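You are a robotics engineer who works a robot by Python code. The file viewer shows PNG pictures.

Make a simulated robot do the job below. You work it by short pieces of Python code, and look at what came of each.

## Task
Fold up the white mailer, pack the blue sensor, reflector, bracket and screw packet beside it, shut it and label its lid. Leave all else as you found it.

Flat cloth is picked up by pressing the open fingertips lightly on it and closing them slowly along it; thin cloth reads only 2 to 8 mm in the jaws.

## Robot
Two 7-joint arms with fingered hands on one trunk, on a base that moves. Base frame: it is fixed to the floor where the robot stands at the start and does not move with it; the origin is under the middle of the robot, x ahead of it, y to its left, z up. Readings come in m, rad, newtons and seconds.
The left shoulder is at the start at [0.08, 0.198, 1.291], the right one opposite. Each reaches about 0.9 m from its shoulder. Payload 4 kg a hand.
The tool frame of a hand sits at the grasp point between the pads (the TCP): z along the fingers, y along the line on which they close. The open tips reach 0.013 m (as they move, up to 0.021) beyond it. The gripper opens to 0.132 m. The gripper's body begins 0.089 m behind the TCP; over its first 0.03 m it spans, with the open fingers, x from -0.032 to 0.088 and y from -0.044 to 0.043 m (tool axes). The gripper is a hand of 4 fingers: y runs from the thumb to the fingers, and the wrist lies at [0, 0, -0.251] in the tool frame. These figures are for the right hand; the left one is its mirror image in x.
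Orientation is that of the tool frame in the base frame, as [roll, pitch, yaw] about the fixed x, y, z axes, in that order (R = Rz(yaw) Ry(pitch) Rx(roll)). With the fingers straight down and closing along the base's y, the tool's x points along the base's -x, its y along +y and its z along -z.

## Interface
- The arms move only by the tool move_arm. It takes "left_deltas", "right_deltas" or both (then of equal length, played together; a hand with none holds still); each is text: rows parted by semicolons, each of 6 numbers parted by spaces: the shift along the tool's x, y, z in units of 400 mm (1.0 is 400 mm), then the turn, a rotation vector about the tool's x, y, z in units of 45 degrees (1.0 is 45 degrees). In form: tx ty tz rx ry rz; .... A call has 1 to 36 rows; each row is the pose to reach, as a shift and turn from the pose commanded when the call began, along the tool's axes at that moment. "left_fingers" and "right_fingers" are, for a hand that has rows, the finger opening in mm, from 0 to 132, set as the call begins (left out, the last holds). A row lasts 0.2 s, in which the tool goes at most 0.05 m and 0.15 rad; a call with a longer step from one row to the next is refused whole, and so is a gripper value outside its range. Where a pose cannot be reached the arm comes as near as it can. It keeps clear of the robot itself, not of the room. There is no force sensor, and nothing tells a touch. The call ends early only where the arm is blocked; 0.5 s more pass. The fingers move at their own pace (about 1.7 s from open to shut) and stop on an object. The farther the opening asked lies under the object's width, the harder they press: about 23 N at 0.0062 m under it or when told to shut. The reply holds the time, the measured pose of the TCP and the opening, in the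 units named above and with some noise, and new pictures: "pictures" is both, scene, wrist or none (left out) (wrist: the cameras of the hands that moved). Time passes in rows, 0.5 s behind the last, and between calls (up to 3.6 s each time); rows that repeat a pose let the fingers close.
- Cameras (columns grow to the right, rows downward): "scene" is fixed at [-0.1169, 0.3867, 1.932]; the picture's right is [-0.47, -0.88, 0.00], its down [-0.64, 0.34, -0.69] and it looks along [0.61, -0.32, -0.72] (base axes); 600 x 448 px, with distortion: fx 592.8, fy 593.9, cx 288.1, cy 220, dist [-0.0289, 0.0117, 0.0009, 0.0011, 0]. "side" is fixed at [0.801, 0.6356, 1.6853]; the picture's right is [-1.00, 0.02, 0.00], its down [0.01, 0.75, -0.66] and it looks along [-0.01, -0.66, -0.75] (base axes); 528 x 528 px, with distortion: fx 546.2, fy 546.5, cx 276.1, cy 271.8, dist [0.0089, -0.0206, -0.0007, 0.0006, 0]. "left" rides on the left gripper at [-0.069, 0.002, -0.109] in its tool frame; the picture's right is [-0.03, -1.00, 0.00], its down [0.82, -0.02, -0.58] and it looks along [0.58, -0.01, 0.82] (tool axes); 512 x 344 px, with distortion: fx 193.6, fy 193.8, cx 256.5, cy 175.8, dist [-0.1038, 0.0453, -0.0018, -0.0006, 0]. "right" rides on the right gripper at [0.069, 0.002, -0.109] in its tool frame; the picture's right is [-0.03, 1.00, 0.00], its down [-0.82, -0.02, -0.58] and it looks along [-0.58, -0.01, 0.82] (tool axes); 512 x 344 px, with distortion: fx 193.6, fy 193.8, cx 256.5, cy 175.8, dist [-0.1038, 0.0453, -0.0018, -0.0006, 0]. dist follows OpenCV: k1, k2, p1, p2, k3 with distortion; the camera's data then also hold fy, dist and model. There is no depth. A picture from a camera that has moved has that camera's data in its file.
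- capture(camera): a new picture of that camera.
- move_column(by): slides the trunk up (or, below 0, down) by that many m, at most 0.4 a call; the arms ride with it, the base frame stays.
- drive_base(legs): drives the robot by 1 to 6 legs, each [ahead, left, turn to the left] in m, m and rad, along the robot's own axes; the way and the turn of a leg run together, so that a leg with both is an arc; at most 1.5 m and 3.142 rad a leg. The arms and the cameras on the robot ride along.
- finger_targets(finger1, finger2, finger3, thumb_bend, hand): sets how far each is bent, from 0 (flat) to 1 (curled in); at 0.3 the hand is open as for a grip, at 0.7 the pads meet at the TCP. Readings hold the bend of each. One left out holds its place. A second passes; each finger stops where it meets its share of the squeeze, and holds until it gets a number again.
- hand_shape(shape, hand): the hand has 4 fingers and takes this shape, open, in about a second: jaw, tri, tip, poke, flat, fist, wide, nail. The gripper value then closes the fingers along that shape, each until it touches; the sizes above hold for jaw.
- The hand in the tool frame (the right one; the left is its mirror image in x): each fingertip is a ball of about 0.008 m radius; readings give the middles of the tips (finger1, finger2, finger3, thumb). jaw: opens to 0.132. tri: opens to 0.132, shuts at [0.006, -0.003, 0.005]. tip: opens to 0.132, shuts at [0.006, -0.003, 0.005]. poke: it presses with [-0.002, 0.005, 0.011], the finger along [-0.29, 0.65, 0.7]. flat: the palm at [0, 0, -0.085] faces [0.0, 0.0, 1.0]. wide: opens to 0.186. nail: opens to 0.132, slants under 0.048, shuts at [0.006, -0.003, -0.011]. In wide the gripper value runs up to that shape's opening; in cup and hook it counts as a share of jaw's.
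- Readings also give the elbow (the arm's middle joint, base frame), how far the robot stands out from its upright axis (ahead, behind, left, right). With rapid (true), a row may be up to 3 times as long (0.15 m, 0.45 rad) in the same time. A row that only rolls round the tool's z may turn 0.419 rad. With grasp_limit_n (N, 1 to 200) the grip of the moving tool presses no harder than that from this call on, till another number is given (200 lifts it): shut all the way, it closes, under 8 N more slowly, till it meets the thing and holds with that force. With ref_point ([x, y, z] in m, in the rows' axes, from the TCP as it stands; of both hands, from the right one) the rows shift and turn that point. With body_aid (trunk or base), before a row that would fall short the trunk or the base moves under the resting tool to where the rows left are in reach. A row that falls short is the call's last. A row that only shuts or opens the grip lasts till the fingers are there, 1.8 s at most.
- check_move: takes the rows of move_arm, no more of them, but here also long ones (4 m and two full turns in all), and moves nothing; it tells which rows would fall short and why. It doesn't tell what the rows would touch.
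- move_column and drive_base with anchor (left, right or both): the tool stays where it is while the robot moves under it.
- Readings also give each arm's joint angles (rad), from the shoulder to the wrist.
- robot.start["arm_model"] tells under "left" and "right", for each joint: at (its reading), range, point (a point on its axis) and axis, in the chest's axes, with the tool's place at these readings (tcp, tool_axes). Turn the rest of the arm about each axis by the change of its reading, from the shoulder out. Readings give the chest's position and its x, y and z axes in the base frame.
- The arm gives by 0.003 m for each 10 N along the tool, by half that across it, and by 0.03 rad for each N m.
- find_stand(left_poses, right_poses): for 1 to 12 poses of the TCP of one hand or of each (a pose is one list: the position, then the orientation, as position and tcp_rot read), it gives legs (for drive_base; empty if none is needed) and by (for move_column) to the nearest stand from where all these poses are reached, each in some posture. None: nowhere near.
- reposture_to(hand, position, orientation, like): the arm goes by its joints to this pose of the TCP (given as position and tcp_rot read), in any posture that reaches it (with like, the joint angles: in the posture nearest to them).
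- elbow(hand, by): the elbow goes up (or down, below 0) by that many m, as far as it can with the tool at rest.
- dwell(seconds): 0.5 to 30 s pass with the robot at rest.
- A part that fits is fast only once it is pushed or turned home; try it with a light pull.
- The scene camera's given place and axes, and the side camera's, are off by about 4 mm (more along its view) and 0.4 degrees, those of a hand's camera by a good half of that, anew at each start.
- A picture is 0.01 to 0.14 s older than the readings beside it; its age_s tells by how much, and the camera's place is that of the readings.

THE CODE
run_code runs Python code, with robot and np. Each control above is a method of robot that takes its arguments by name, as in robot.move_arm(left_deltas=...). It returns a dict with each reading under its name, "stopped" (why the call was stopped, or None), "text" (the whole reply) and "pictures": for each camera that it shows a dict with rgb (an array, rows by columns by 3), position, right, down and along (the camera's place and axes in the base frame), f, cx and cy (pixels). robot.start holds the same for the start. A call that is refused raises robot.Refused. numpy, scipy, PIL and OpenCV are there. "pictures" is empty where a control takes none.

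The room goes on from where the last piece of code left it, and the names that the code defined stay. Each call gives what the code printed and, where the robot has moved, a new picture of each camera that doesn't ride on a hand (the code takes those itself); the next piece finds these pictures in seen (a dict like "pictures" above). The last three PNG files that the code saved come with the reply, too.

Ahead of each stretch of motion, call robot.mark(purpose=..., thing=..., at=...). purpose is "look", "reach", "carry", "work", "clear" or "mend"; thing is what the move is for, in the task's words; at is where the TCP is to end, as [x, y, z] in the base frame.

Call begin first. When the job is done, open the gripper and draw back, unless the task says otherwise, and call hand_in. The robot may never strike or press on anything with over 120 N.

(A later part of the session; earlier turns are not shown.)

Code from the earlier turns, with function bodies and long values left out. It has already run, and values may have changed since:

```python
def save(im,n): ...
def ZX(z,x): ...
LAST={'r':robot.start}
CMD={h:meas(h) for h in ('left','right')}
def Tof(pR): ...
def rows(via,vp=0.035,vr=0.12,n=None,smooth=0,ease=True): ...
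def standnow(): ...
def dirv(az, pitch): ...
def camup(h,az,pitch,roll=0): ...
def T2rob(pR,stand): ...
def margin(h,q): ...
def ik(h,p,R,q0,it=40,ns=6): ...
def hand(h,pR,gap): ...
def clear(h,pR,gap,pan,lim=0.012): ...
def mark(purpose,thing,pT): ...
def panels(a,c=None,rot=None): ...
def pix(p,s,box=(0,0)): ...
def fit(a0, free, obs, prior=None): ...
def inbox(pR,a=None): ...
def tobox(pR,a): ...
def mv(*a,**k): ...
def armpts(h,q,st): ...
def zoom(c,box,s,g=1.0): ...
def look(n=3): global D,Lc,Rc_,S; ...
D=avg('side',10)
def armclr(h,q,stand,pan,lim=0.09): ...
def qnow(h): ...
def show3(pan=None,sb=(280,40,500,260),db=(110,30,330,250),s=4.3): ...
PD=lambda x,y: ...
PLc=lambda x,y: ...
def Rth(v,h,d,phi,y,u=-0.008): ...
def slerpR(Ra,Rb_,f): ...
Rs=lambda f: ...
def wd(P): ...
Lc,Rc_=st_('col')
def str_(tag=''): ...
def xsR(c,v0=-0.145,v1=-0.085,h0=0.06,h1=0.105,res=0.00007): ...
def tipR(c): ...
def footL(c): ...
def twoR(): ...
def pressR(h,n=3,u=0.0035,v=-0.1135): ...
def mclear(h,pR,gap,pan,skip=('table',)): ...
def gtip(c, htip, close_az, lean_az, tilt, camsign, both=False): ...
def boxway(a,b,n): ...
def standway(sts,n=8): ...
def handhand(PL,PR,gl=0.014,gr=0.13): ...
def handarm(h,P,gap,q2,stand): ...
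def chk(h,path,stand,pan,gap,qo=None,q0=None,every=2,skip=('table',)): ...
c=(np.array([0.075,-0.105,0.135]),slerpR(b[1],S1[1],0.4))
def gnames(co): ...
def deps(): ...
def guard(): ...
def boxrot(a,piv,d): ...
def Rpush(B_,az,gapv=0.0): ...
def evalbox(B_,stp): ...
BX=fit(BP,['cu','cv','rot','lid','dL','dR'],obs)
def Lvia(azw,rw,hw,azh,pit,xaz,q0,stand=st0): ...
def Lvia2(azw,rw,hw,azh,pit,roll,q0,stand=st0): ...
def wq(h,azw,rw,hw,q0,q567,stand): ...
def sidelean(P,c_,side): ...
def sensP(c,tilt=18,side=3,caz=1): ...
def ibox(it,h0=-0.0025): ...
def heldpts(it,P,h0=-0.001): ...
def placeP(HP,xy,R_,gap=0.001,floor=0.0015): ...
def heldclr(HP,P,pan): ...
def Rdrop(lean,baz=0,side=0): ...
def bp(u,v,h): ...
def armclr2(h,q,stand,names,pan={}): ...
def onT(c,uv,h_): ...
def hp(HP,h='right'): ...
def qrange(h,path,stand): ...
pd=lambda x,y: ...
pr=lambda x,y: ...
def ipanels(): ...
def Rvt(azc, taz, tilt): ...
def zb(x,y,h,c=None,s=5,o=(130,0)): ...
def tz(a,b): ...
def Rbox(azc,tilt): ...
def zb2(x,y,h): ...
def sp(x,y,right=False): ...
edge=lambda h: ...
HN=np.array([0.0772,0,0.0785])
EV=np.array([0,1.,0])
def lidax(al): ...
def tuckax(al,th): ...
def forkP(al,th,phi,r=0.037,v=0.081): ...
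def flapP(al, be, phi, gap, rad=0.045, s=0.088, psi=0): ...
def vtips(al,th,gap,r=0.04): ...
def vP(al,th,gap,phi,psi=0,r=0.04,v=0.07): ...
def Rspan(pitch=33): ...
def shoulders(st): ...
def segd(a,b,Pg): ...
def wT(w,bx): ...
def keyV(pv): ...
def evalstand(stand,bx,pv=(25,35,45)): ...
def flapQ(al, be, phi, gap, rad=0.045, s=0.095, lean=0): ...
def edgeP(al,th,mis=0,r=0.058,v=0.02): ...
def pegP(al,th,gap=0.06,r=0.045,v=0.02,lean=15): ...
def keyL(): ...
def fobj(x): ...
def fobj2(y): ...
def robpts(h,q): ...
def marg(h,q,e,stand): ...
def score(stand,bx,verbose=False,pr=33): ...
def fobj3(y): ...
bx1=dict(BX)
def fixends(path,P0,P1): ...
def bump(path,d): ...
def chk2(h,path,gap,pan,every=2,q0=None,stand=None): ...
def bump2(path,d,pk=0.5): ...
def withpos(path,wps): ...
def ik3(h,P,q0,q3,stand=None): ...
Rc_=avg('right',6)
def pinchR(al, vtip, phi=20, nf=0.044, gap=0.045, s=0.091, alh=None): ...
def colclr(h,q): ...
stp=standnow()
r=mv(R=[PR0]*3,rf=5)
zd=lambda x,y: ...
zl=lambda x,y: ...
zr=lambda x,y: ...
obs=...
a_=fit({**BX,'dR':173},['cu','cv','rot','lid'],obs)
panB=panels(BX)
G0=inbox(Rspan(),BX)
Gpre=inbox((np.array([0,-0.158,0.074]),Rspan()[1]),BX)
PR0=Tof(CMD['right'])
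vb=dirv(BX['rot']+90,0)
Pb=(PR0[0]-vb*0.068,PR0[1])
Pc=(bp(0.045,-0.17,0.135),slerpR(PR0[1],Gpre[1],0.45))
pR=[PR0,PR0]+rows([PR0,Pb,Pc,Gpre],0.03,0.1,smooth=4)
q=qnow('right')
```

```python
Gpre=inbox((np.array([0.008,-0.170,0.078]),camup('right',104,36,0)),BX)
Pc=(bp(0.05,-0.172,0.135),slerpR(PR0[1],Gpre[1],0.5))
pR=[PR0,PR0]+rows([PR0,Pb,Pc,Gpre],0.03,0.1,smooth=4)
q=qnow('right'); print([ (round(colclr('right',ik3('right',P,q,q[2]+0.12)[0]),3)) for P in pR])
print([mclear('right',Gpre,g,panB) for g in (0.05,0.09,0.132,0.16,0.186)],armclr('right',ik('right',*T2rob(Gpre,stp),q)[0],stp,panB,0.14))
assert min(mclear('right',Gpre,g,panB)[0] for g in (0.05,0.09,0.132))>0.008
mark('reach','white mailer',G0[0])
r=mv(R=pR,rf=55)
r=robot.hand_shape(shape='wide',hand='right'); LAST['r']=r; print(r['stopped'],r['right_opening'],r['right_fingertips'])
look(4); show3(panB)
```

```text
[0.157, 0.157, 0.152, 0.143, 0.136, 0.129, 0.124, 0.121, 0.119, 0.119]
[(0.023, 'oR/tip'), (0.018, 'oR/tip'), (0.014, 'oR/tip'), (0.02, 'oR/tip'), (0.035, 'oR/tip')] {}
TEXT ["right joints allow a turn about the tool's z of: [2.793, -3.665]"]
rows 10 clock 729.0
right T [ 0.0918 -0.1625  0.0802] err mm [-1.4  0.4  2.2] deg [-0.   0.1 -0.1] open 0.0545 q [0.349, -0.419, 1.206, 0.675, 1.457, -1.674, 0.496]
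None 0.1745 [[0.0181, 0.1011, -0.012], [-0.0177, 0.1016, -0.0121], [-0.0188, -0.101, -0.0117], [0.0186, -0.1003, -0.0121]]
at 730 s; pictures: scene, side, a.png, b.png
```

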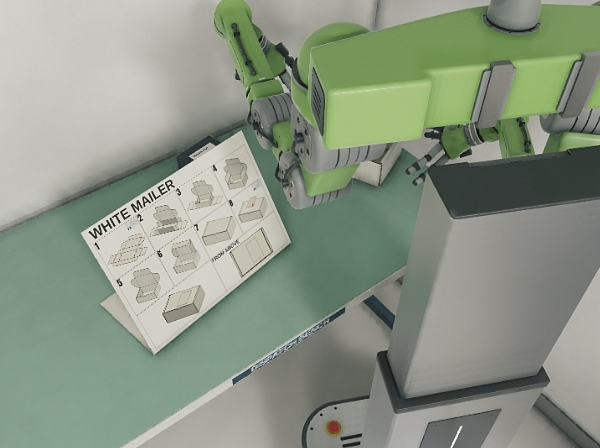

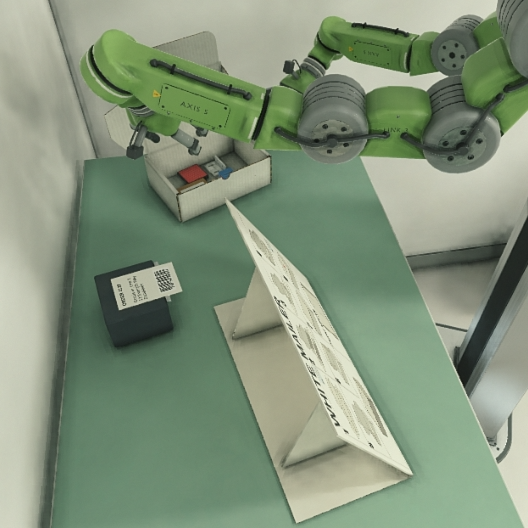

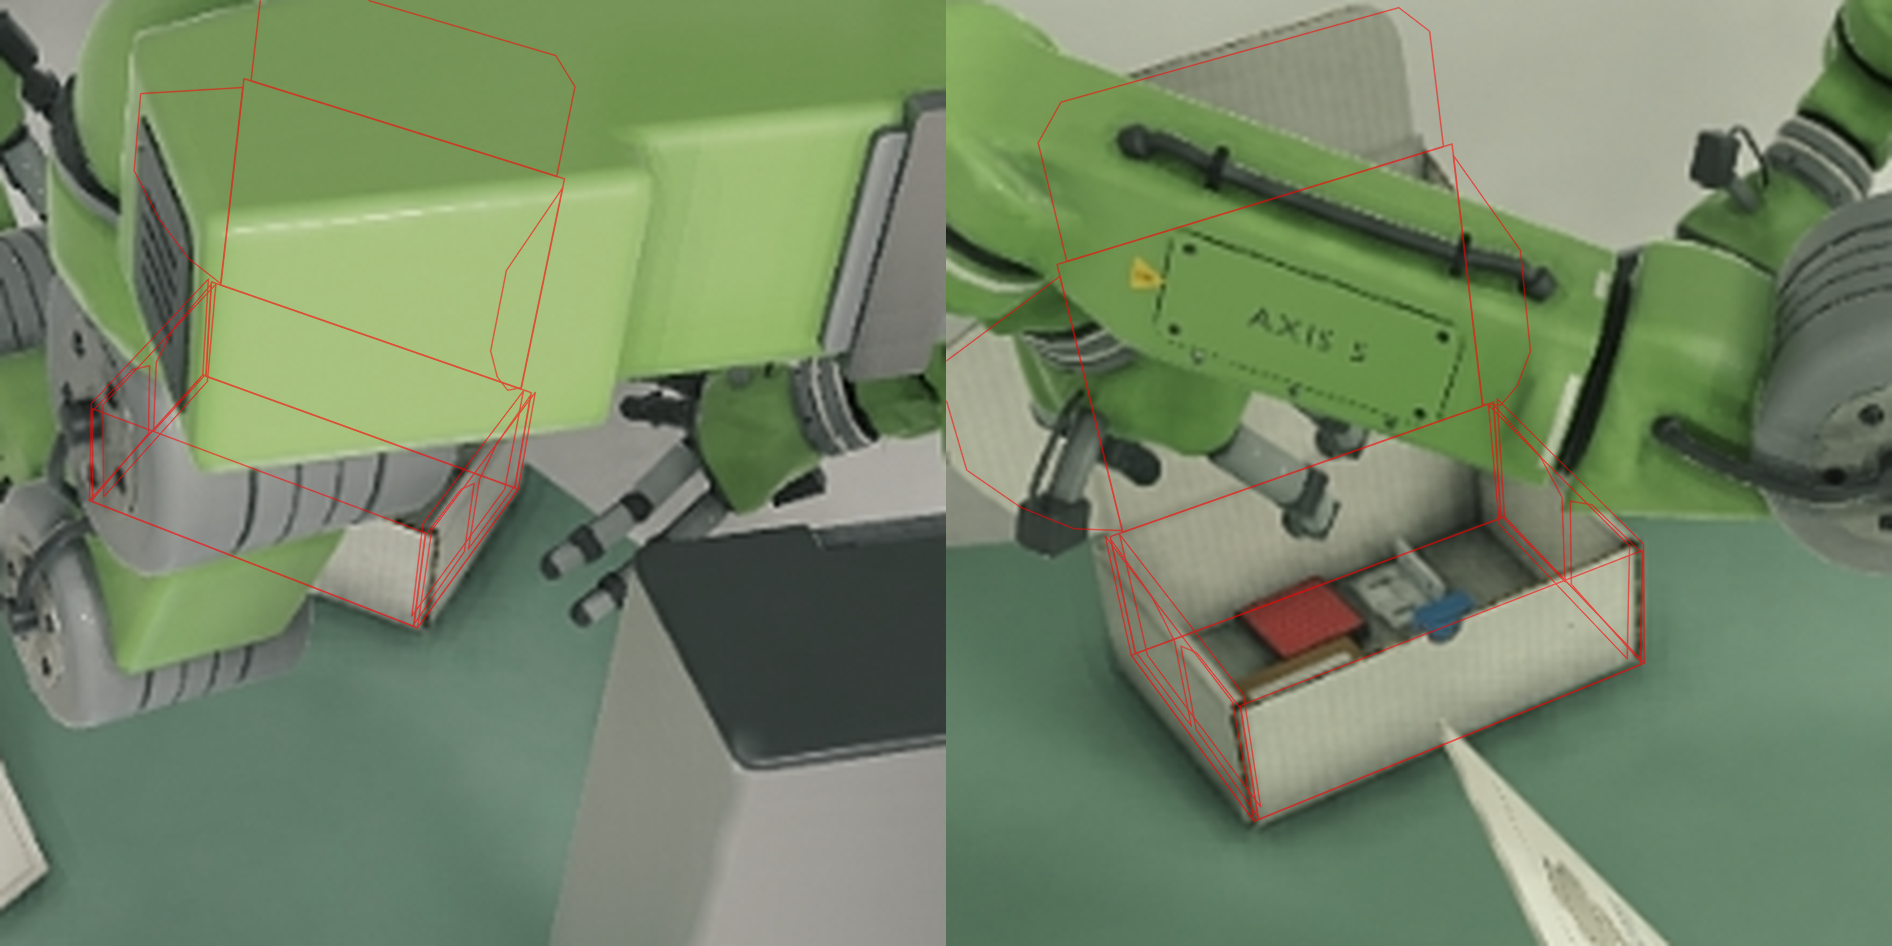

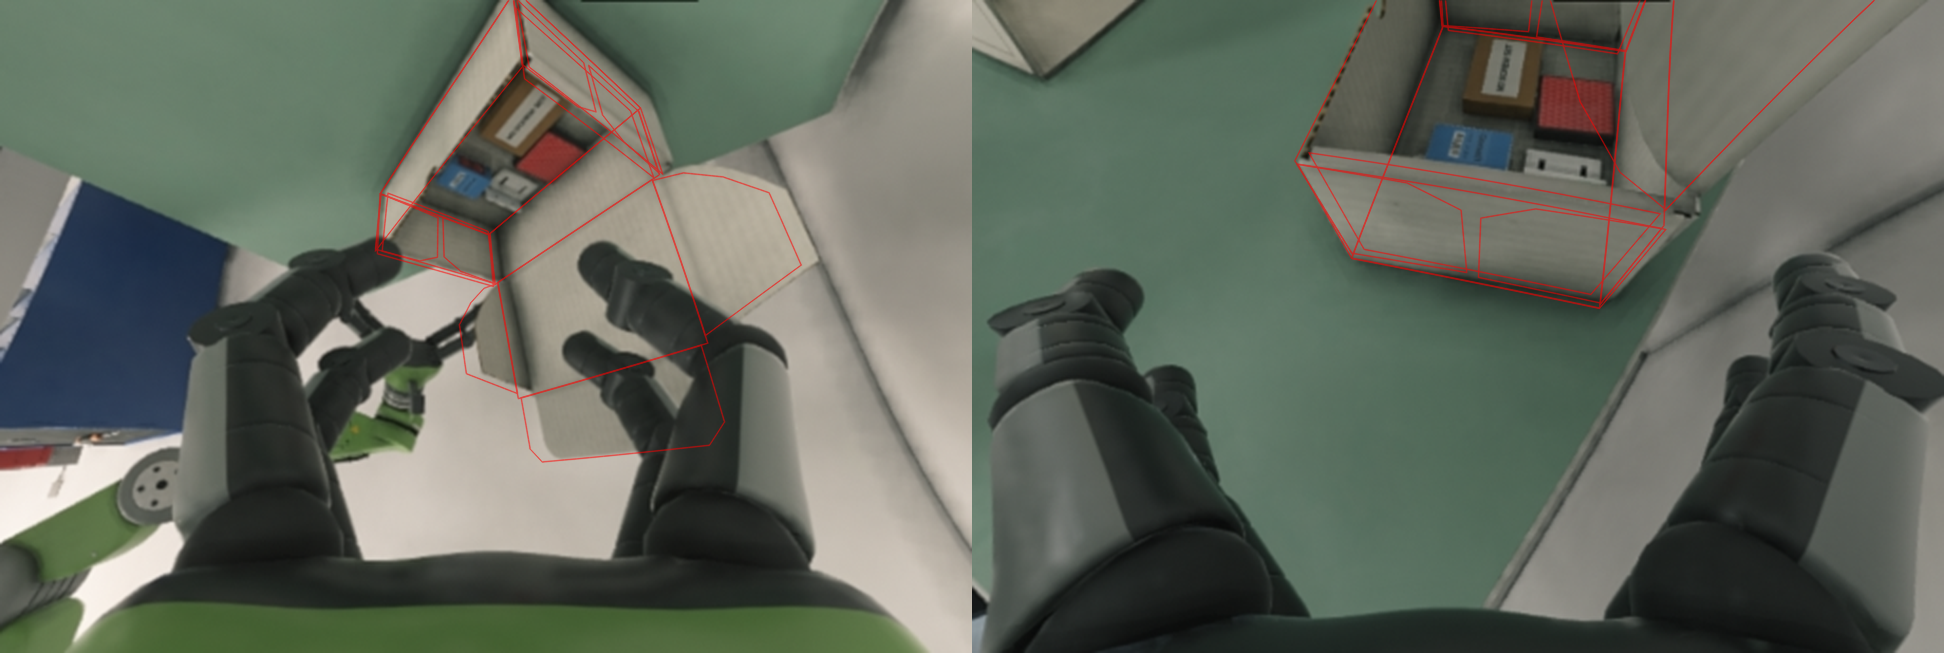

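```python
look(6)
save(zoom(Rc_,(150,0,450,180),6),'a.png'); save(np.hstack([zoom(Lc,(190,0,440,260),4.2),zoom(D,(135,120,290,230),4.2*260/110)[:1092,:900]]),'b.png')
```

```text
at 730 s; pictures: a.png, b.png
```

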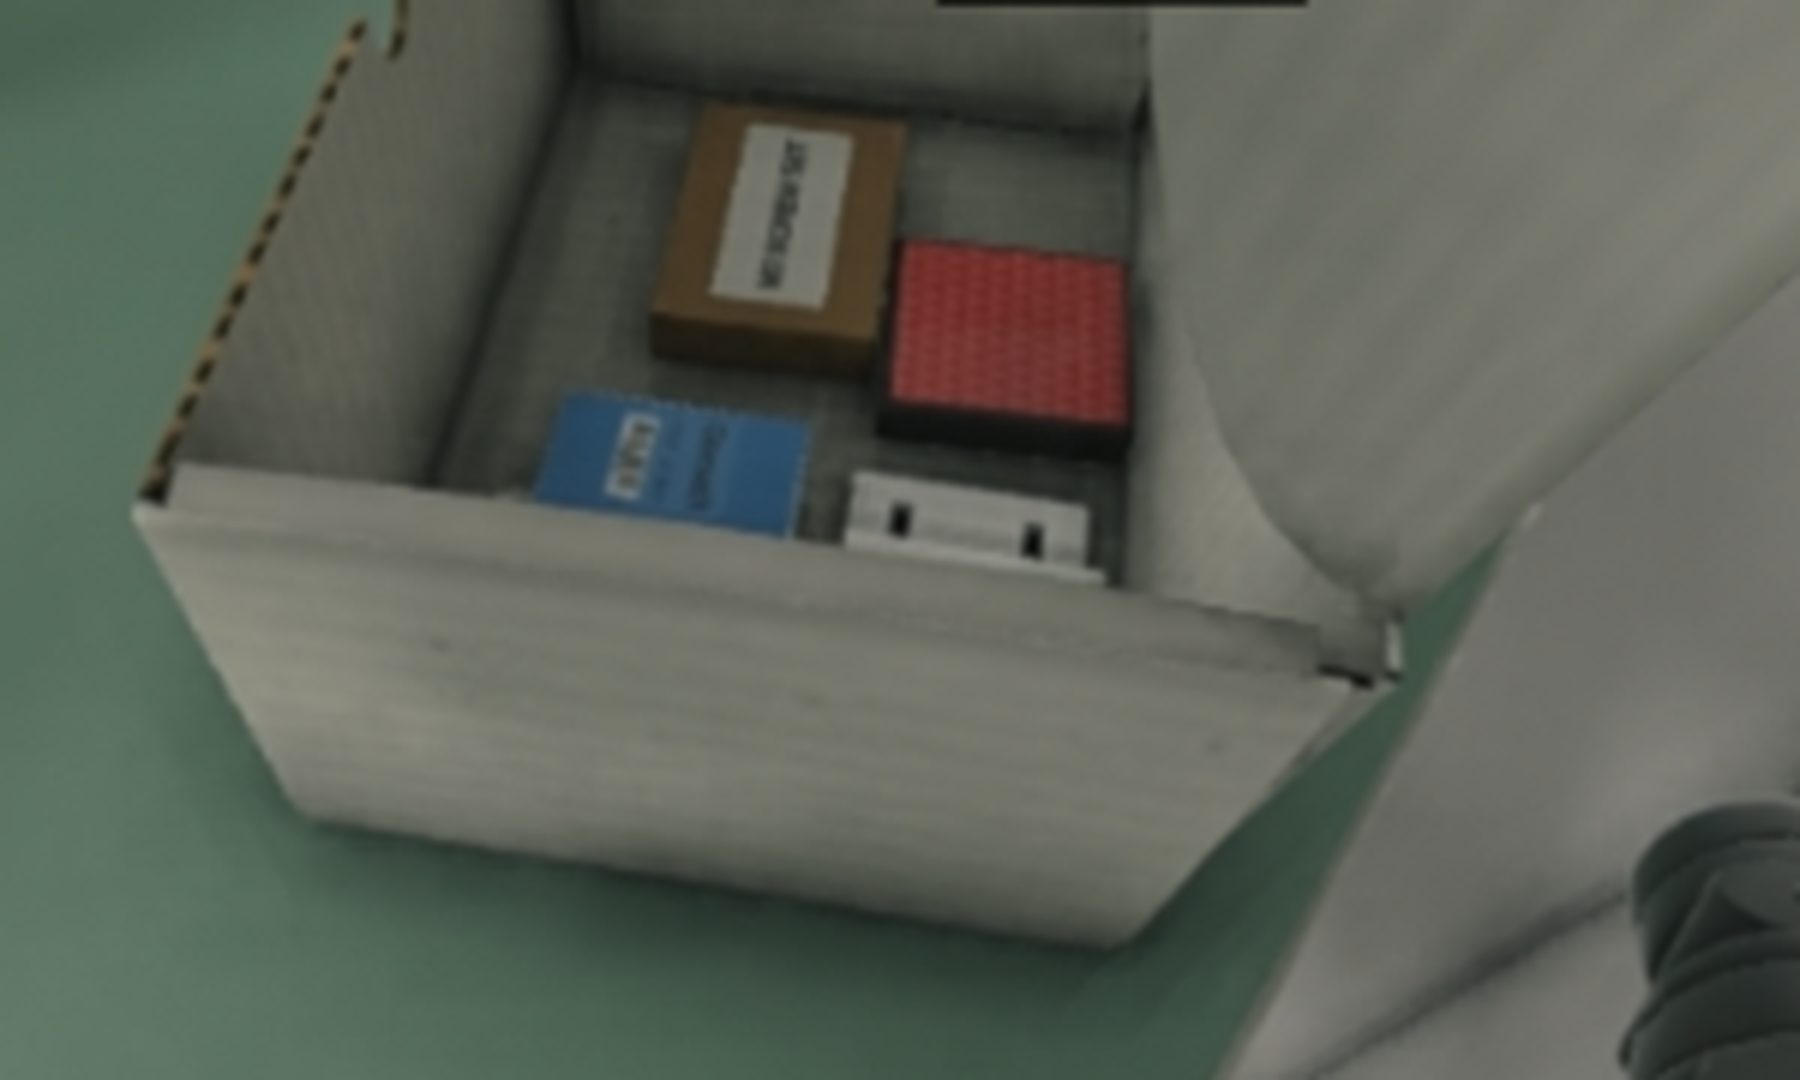

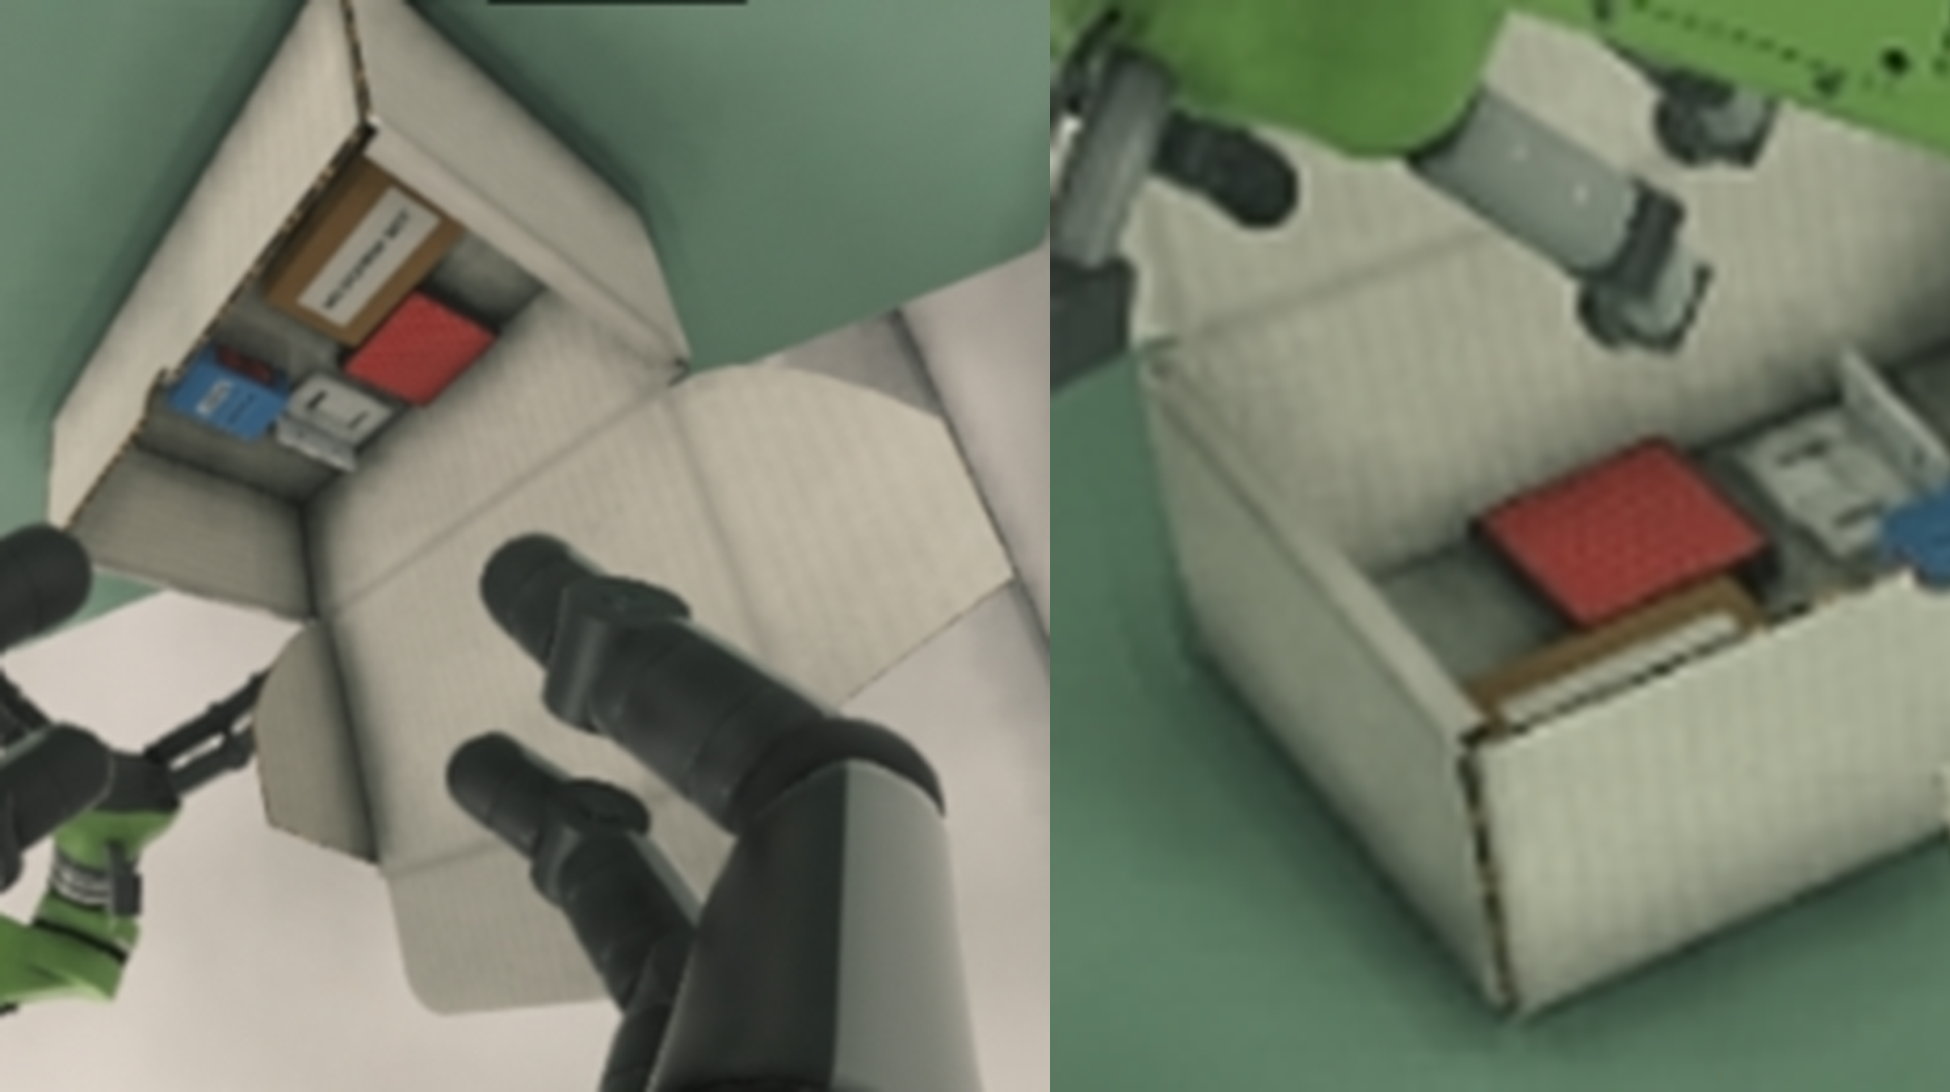

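```python
zr=lambda x,y: pix((x,y),6,(150,0)); zl=lambda x,y: pix((x,y),4.2,(190,0))
obs=[(Rc_,zr(305,815),'oR',(-0.0775,-0.1175)),(Rc_,zr(1115,945),'oR',(0.0775,-0.1175)),(Rc_,zr(143,505),'F',(-0.156,-0.115)),(Rc_,zr(1396,680),'B',(0.156,-0.115)),
     (Rc_,zr(578,65),'base',(-0.076,0.109)),(Rc_,zr(1138,130),'base',(0.076,0.109)),
     (Rc_,zr(1790,275),'lid',(0.156,-0.108),(0.304,-0.108)),(Rc_,zr(1150,20),'dR',(0.19,-0.157),(0.219,-0.178)),
     (Lc,zl(368,125),'F',(-0.156,0.115)),(Lc,zl(685,368),'B',(0.156,0.115)),(Lc,zl(1013,578),'dL',(0.274,0.178)),(Lc,zl(270,825),'dR',(0.274,-0.178)),(Lc,zl(383,875),'lid',(0.304,-0.108)),(Lc,zl(315,620),'B',(0.156,-0.115)),
     (D,PD(1255,822),'F',(-0.0775,0.115)),(D,PD(1638,657),'F',(-0.0775,-0.115)),(D,PD(1237,706),'F',(-0.156,0.115))]
a_=fit(BX,['cu','cv','rot','B','F','lid','dR','dL'],obs)
BX.update(a_); panB=panels(BX); show3(panB)
```

```text
{'cu': (0.2548, 0.0005), 'cv': (-0.0936, 0.0007), 'rot': (-67.8144, 0.2167), 'B': (83.4232, 0.9147), 'F': (89.2385, 0.9235), 'lid': (-1.3417, 1.3348), 'dR': (93.6259, 2.1753), 'dL': (2.2531, 5.0947)} rms 1.20 max 3.56
at 730 s; pictures: a.png, b.png
```

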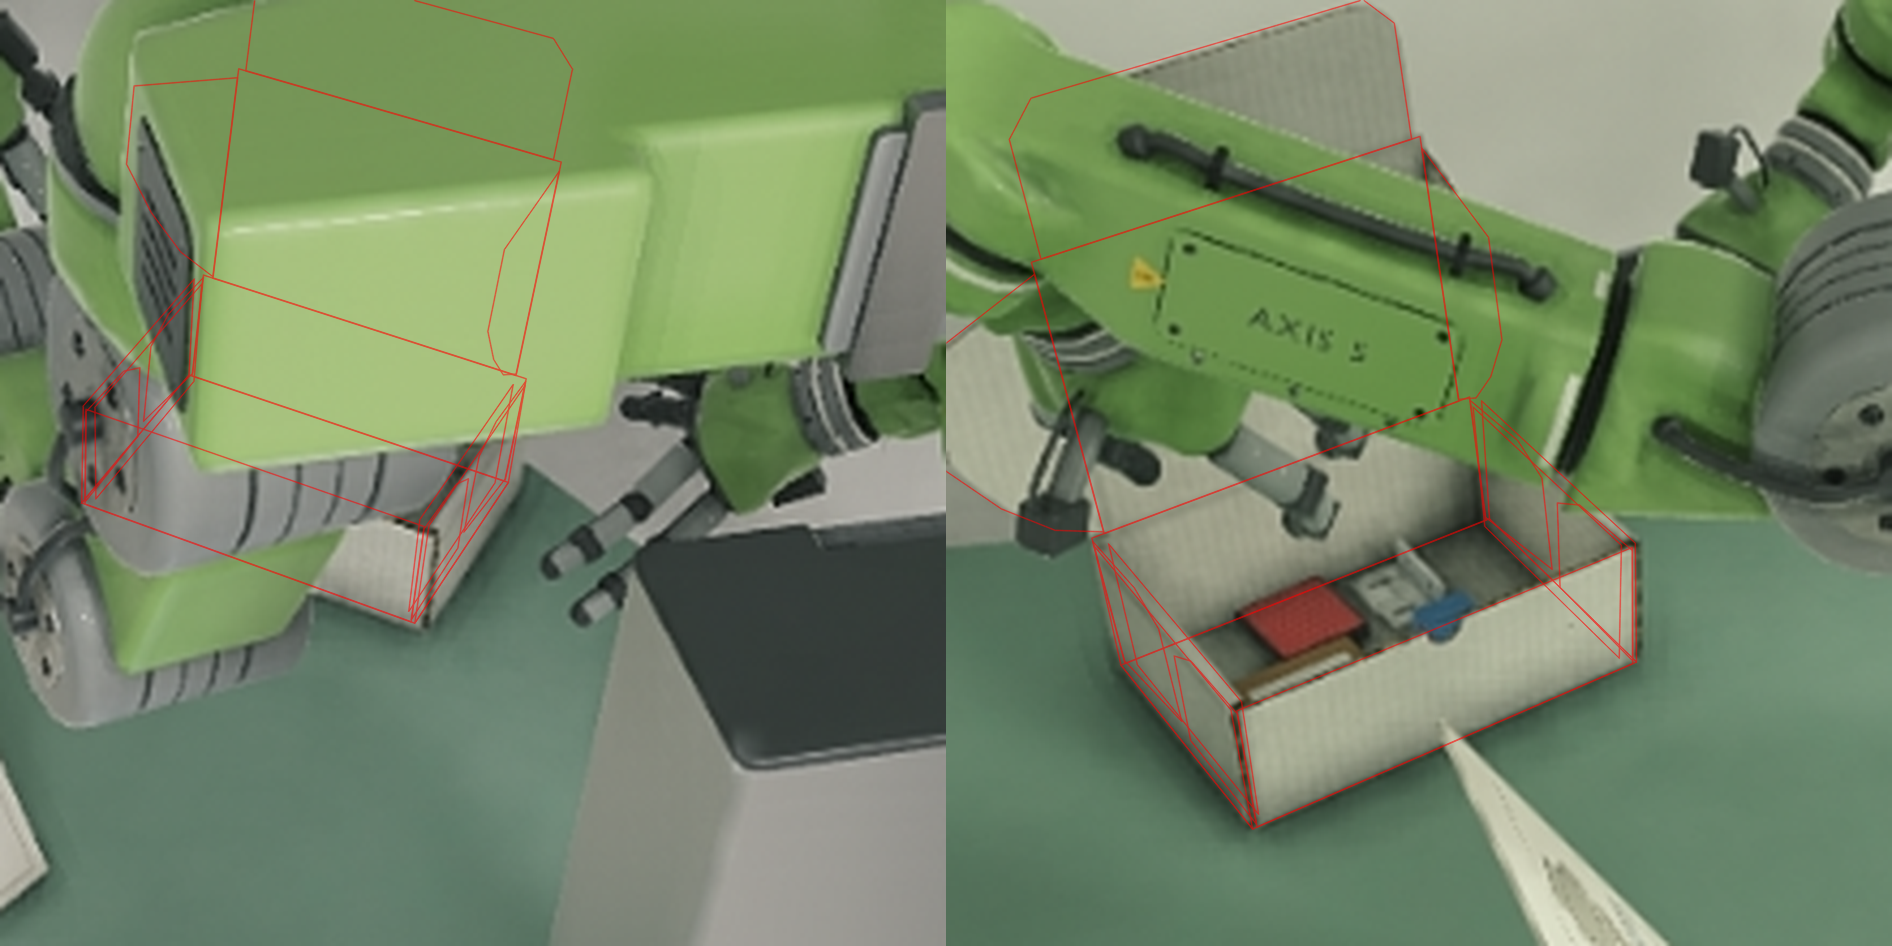

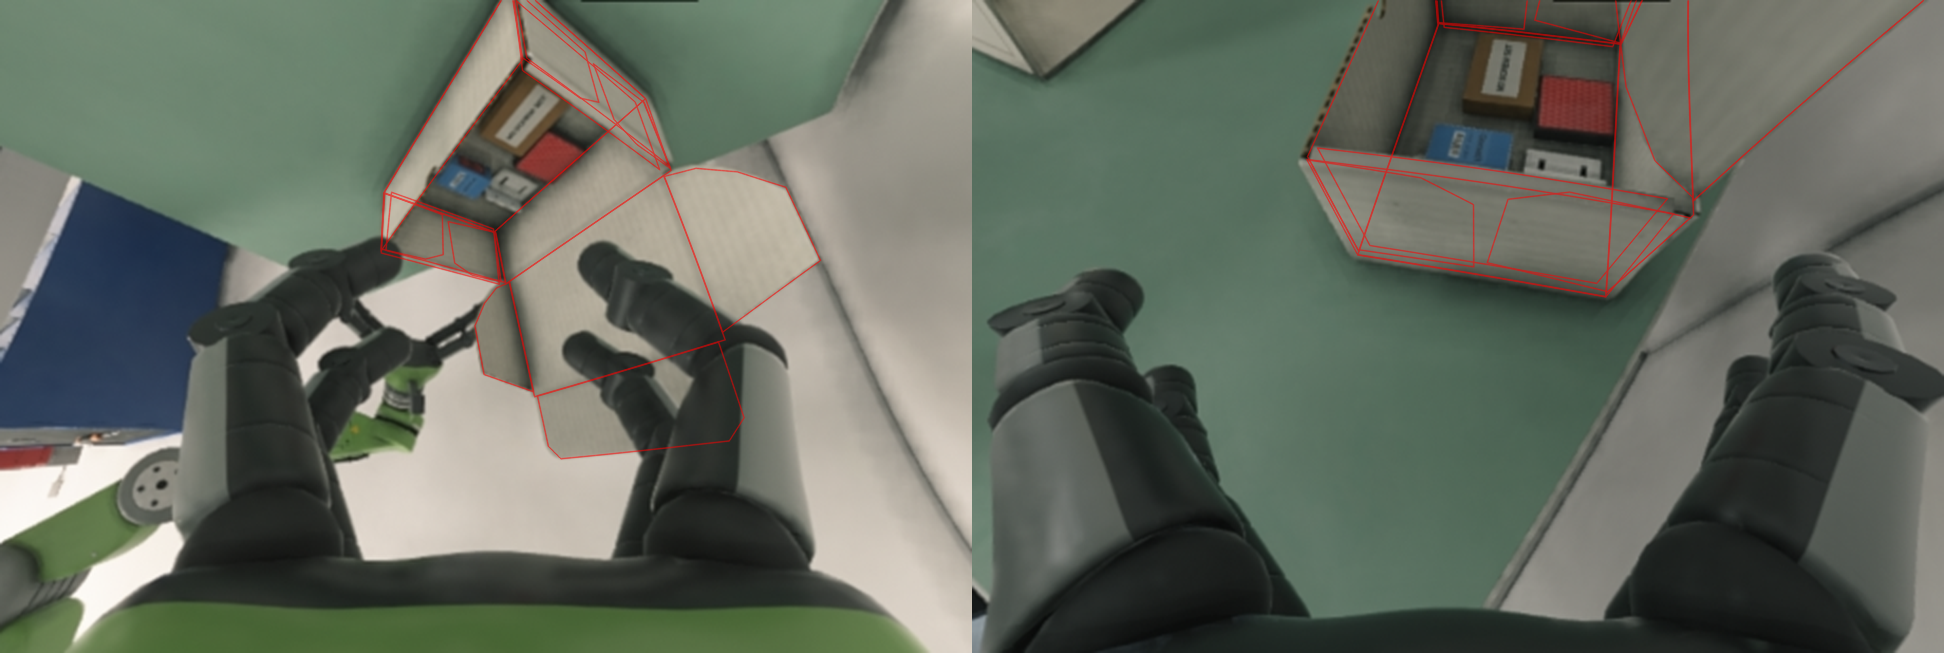

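```python
G0=inbox((np.array([0.002,-0.097,0.053]),Rspan()[1]),BX)
PR0=Tof(CMD['right'])
Pm=inbox((np.array([0.003,-0.135,0.064]),camup('right',93,34,0)),BX)
pR=rows([PR0,Pm,G0],0.022,0.08,smooth=3)
for P in pR: print(np.round(tobox(P,BX)[0],3),clear('right',P,0.186,panB,0.012))
q=qnow('right'); print([ (round(colclr('right',ik3('right',P,q,q[2]+0.08)[0]),3)) for P in pR])
for g in (0.17,0.163,0.157): print(g,clear('right',G0,g,panB,0.012))
X,r_,k_=hand('right',(np.zeros(3),np.eye(3)),0.186); print(np.round(X[k_==0],4))
X,r_,k_=hand('right',(np.zeros(3),np.eye(3)),0.158); print(np.round(X[k_==0],4))
```

```text
[ 0.003 -0.167  0.075] []
[ 0.003 -0.15   0.069] []
[ 0.003 -0.132  0.063] []
[ 0.002 -0.113  0.058] ['F/dist 10', 'B/dist 6', 'lid/dist 7', 'eFR/dist 10', 'eBR/dist 7', 'dR/dist 7', 'oR/dist 9']
[ 0.002 -0.102  0.055] ['F/fing 3', 'B/dist 1', 'lid/dist 1', 'eFR/fing 5', 'eBR/dist 3', 'dR/dist 1', 'oR/fing 2', 'iR/fing 7']
[ 0.002 -0.097  0.053] ['F/fing -0', 'B/fing -1', 'lid/dist -2', 'eFR/fing 1', 'eBR/fing 1', 'dR/dist -2', 'oR/fing -1', 'iR/fing 3']
[0.116, 0.113, 0.113, 0.117, 0.12, 0.122]
0.17 ['F/fing -4', 'B/dist -5', 'lid/dist -8', 'eFR/fing -2', 'eBR/fing -2', 'dR/dist -8', 'oR/fing -4', 'iR/fing -3']
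0.163 ['F/dist -5', 'B/dist -7', 'lid/dist -8', 'eFR/fing -3', 'eBR/fing -2', 'dR/dist -9', 'oR/fing -4', 'iR/fing -5']
0.157 ['F/dist -7', 'B/dist -9', 'lid/dist -8', 'eFR/dist -3', 'eBR/dist -4', 'dR/dist -8', 'oR/dist -4', 'iR/fing -6']
[[ 0.018   0.1036 -0.0106]
 [ 0.018  -0.1036 -0.0106]
 [-0.018   0.1036 -0.0106]
 [-0.018  -0.1036 -0.0106]]
[[ 0.018   0.0883 -0.0007]
 [ 0.018  -0.0883 -0.0007]
 [-0.018   0.0883 -0.0007]
 [-0.018  -0.0883 -0.0007]]
at 730 s; pictures: none, as the robot has not moved
```

```python
for g in (0.186,0.165,0.158):
    X,r_,k_=hand('right',(np.zeros(3),np.eye(3)),g); m=(X[:,0]>0.01)&(X[:,1]>0)&(k_<3); print(g,np.round(np.c_[X[m][:,1:],r_[m]],3).tolist())
bq=dict(BX); bq.update(B=90,F=90,lid=-2); panq=panels(bq)
for pitch,h_,v_ in ((33,0.040,-0.10),(25,0.040,-0.10),(25,0.040,-0.104),(20,0.04,-0.102),(28,0.036,-0.102)):
    P=inbox((np.array([0,v_,h_]),camup('right',90,pitch,0)),BX); P1=inbox((np.array([0,v_,h_]),camup('right',90,pitch,0)),bx1)
    X,r_,k_=hand('right',P,0.16); tp=np.round([tobox((x,np.eye(3)),BX)[0] for x in X[k_==0]],3)
    q=ik('right',*T2rob(P,stp),qnow('right'))[0]; q1_=ik('right',*T2rob(P1,stp),q,it=80)
    print(pitch,h_,v_,clear('right',P,0.16,panq,0.008),tp[[0,2]].tolist(),round(colclr('right',ik3('right',P,q,1.2)[0]),3),marg('right',*q1_,stp)[1])
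```

```text
0.186 [[0.104, -0.011, 0.008], [0.028, -0.097, 0.011], [0.034, -0.091, 0.011], [0.041, -0.084, 0.011], [0.047, -0.078, 0.011], [0.053, -0.072, 0.011], [0.06, -0.066, 0.011], [0.066, -0.059, 0.01], [0.071, -0.054, 0.01], [0.076, -0.048, 0.01], [0.081, -0.042, 0.01], [0.086, -0.036, 0.01], [0.091, -0.03, 0.008], [0.095, -0.023, 0.008], [0.099, -0.017, 0.008]]
0.165 [[0.092, -0.003, 0.008], [0.028, -0.097, 0.011], [0.034, -0.09, 0.011], [0.04, -0.084, 0.011], [0.046, -0.077, 0.011], [0.052, -0.07, 0.011], [0.058, -0.064, 0.011], [0.064, -0.057, 0.01], [0.068, -0.051, 0.01], [0.072, -0.044, 0.01], [0.076, -0.038, 0.01], [0.08, -0.031, 0.01], [0.084, -0.024, 0.008], [0.087, -0.017, 0.008], [0.09, -0.01, 0.008]]
0.158 [[0.088, -0.001, 0.008], [0.028, -0.097, 0.011], [0.034, -0.09, 0.011], [0.04, -0.083, 0.011], [0.045, -0.077, 0.011], [0.051, -0.07, 0.011], [0.057, -0.063, 0.011], [0.063, -0.056, 0.01], [0.067, -0.05, 0.01], [0.071, -0.043, 0.01], [0.075, -0.036, 0.01], [0.078, -0.03, 0.01], [0.082, -0.023, 0.008], [0.084, -0.016, 0.008], [0.086, -0.008, 0.008]]
33 0.04 -0.1 ['F/fing -10', 'B/fing -10', 'lid/fing -1', 'eFR/fing -10', 'eBR/fing -10', 'dR/fing -0', 'oR/fing -9', 'iR/fing -5'] [[0.089, -0.091, 0.056], [0.089, -0.111, 0.026]] 0.125 e0.000 [0.5, -0.2, 0.9, 0.6, 1.7, -2.2, 0.4] d0.55 col0.16 {'wall': 0.122}
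25 0.04 -0.1 ['F/fing -6', 'B/fing -6', 'lid/fing 4', 'eFR/fing -6', 'eBR/fing -6', 'dR/fing 4', 'oR/fing -9', 'iR/fing -1'] [[0.089, -0.094, 0.057], [0.089, -0.109, 0.024]] 0.13 e0.000 [0.5, -0.0, 0.8, 0.5, 1.8, -2.2, 0.3] d0.57 col0.18 {'wall': 0.107}
25 0.04 -0.104 ['F/dist -3', 'B/dist -3', 'lid/fing 7', 'eFR/dist -3', 'eBR/dist -3', 'dR/fing 8', 'oR/fing -5', 'iR/dist 2'] [[0.089, -0.098, 0.057], [0.089, -0.113, 0.024]] 0.128 e0.000 [0.5, -0.0, 0.8, 0.5, 1.8, -2.2, 0.3] d0.57 col0.18 {'wall': 0.104}
20 0.04 -0.102 ['F/dist -3', 'B/dist -3', 'eFR/dist -3', 'eBR/dist -3', 'oR/fing -5', 'iR/dist 2'] [[0.089, -0.097, 0.057], [0.089, -0.109, 0.024]] 0.137 e0.000 [0.5, 0.0, 0.7, 0.5, 1.9, -2.3, 0.3] d0.59 col0.19 {'wall': 0.098}
28 0.036 -0.102 ['F/fing -6', 'B/fing -6', 'lid/fing 6', 'eFR/fing -6', 'eBR/fing -6', 'dR/fing 7', 'oR/fing -8', 'iR/fing -1'] [[0.089, -0.095, 0.053], [0.089, -0.112, 0.021]] 0.128 e0.000 [0.5, -0.1, 0.8, 0.5, 1.8, -2.2, 0.3] d0.57 col0.17 {'wall': 0.11}
at 730 s; pictures: none, as the robot has not moved
```

```python
def Rspan(pitch=25): return (np.array([0,-0.101,0.040]),camup('right',90,pitch,0))
def forkF(al,be,phi=55,w0=0.022,s0=0.112,back=0):
    e1,n=lidax(al); b=np.radians(be); f=np.radians(phi); w=EV*np.cos(b)+n*np.sin(b)
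    R_=ZX(-w*np.cos(f)-e1*np.sin(f),e1*np.cos(f)-w*np.sin(f))
    return HN+s0*e1+0.108*EV+w0*w-R_[:,0]*0.018-R_[:,2]*(0.005+back),R_
def pinchL(al,vtip,phi=45,nf=0.036,gap=0.045,s=0.105):
    e1,n=lidax(al); f=np.radians(phi); R_=ZX(-EV*np.cos(f)-e1*np.sin(f),e1*np.cos(f)-EV*np.sin(f))
    return HN+s*e1+n*(nf-gap/2-0.008)+vtip*EV-R_[:,0]*0.018-R_[:,2]*0.005,R_
def keyL():
    o=[('fork0',forkF(-2,0)),('fork90',forkF(-2,88)),('pinpre',pinchL(0,0.175,50)),('pin',pinchL(0,0.074,45))]
    o+=[('edge%d/%d'%(a,t),edgeP(a,t,m,v=-0.01)) for a,t,m in ((0,0,20),(8,100,-22),(30,55,-22))]
    o+=[('peg%d/%d'%(a,t),pegP(a,t,v=-0.01,lean=l)) for a,t,l in ((18,53,15),(62,105,18))]
    return o
WR=Rspan()[0]-0.251*Rspan()[1][:,2]
def marg(h,q,e,stand):
    A=armpts(h,q,stand); c=armclr(h,q,stand,{},0.13); d=np.linalg.norm(A[5]-A[1]); cc=colclr(h,q)
    m=min([margin(h,q)[[0,1,4,5,6]].min()*0.2,0.64-d,d-0.29,cc-0.08]+[v_-0.07 for v_ in c.values()])-(1 if e>0.002 else 0)
    return m,'e%.3f %s d%.2f col%.2f %s'%(e,np.round(q,1).tolist(),d,cc,c)
stp=standnow(); out=[]
for cu in (0.05,0.08,0.11):
    for cv in (-0.08,-0.06,-0.04):
        for rot in (-32,-38,-44):
            b_=dict(BX); b_.update(cu=cu,cv=cv,rot=rot); out.append((round(float(score(stp,b_,pr=25)),3),cu,cv,rot))
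print(sorted(out,reverse=True)[:8])
o=sorted(out,reverse=True)[0]; bx1=dict(BX); bx1.update(cu=o[1],cv=o[2],rot=o[3]); score(stp,bx1,True,pr=25)
bz=dict(BX); bz.update(B=90,F=90,lid=0,dL=150)
print([ (v_,clear('left',inbox(pinchL(0,v_,45),bz),0.045,panels(bz),0.012)) for v_ in (0.085,0.074,0.068)])
```

```text
[(0.036, 0.08, -0.08, -44), (0.036, 0.05, -0.08, -38), (0.036, 0.05, -0.08, -44), (0.03, 0.08, -0.08, -38), (0.029, 0.05, -0.06, -38), (0.027, 0.11, -0.08, -38), (0.026, 0.05, -0.06, -32), (0.024, 0.11, -0.06, -44)]
   fork0 0.054 e0.000 [-0.0, 0.6, 0.5, 0.6, 1.6, -2.4, -2.3] d0.59 col0.27 {}
   fork90 0.078 e0.000 [-0.4, -0.3, 0.9, 1.5, 0.5, -1.9, -0.9] d0.40 col0.16 {}
   pinpre 0.042 e0.000 [0.1, 0.6, 0.5, 0.6, 1.6, -2.5, -2.4] d0.59 col0.28 {'board': 0.112}
   pin 0.063 e0.000 [-0.1, 0.5, 0.5, 0.8, 1.7, -2.3, -2.3] d0.58 col0.26 {}
   edge0/0 0.074 e0.000 [-0.6, 0.3, 0.9, 1.0, 0.9, -2.5, -1.9] d0.48 col0.22 {}
   edge8/100 0.102 e0.000 [-1.0, -0.3, 0.2, 1.8, -1.1, -0.8, -1.7] d0.42 col0.18 {}
   edge30/55 0.036 e0.000 [-1.0, -0.5, 0.5, 2.0, -0.3, -1.4, -2.0] d0.33 col0.19 {}
   peg18/53 0.067 e0.000 [-0.7, 0.1, 1.1, 1.0, 0.9, -2.5, -1.8] d0.46 col0.19 {}
   peg62/105 0.094 e0.000 [-0.7, -0.2, 0.8, 1.4, 0.6, -2.1, -2.0] d0.42 col0.17 {}
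   R0 0.084 e0.000 [0.2, -0.1, 0.4, 1.1, 1.5, -1.2, 0.4] d0.53 col0.16 {}
   R1 0.059 e0.000 [0.6, -0.1, 0.5, 1.0, 1.9, -2.2, 0.5] d0.54 col0.17 {'wall': 0.129}
[(0.085, ['dL/tip 11', 'bwall/wrist -3']), (0.074, ['dL/tip 5', 'bwall/wrist 7']), (0.068, ['dL/tip 2'])]
at 730 s; pictures: none, as the robot has not moved
```

```python
bx1=dict(BX); bx1.update(cu=0.075,cv=-0.078,rot=-41,B=90,F=90)
G0=inbox((np.array([0.001,-0.101,0.040]),Rspan()[1]),BX)
PR0=Tof(CMD['right'])
Pm=inbox((np.array([0.002,-0.138,0.052]),camup('right',93,28,0)),BX)
pR=rows([PR0,Pm,G0],0.022,0.08,smooth=3)
for P in pR: print(np.round(tobox(P,BX)[0],3),clear('right',P,0.186,panB,0.012))
q=qnow('right'); print([ (round(colclr('right',ik3('right',P,q,q[2]+0.05)[0]),3)) for P in pR])
mark('reach','white mailer',G0[0])
r=mv(R=pR)
look(3); show3(panB)
```

```text
[ 0.003 -0.169  0.073] []
[ 0.002 -0.155  0.064] []
[ 0.002 -0.14   0.054] []
[ 0.001 -0.119  0.046] ['B/dist 9', 'eBR/dist 9']
[ 0.001 -0.107  0.042] ['F/fing 7', 'B/dist 3', 'lid/dist 9', 'eFR/fing 7', 'eBR/dist 3', 'dR/dist 9', 'oR/fing 5']
[ 0.001 -0.101  0.04 ] ['F/fing 1', 'B/dist -1', 'lid/dist 7', 'eFR/fing 1', 'eBR/dist -1', 'dR/dist 8', 'oR/fing 0', 'iR/fing 7']
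[0.117, 0.115, 0.116, 0.122, 0.127, 0.13]
TEXT ["right joints allow a turn about the tool's z of: [2.967, -3.491]"]
rows 6 clock 731.7
right T [ 0.1611 -0.1314  0.042 ] err mm [-0.6  1.2  2. ] deg [-0.   0.  -0.1] open 0.1859 q [0.18, -0.342, 0.958, 0.667, 1.55, -1.155, 0.244]
at 732 s; pictures: scene, side, a.png, b.png
```

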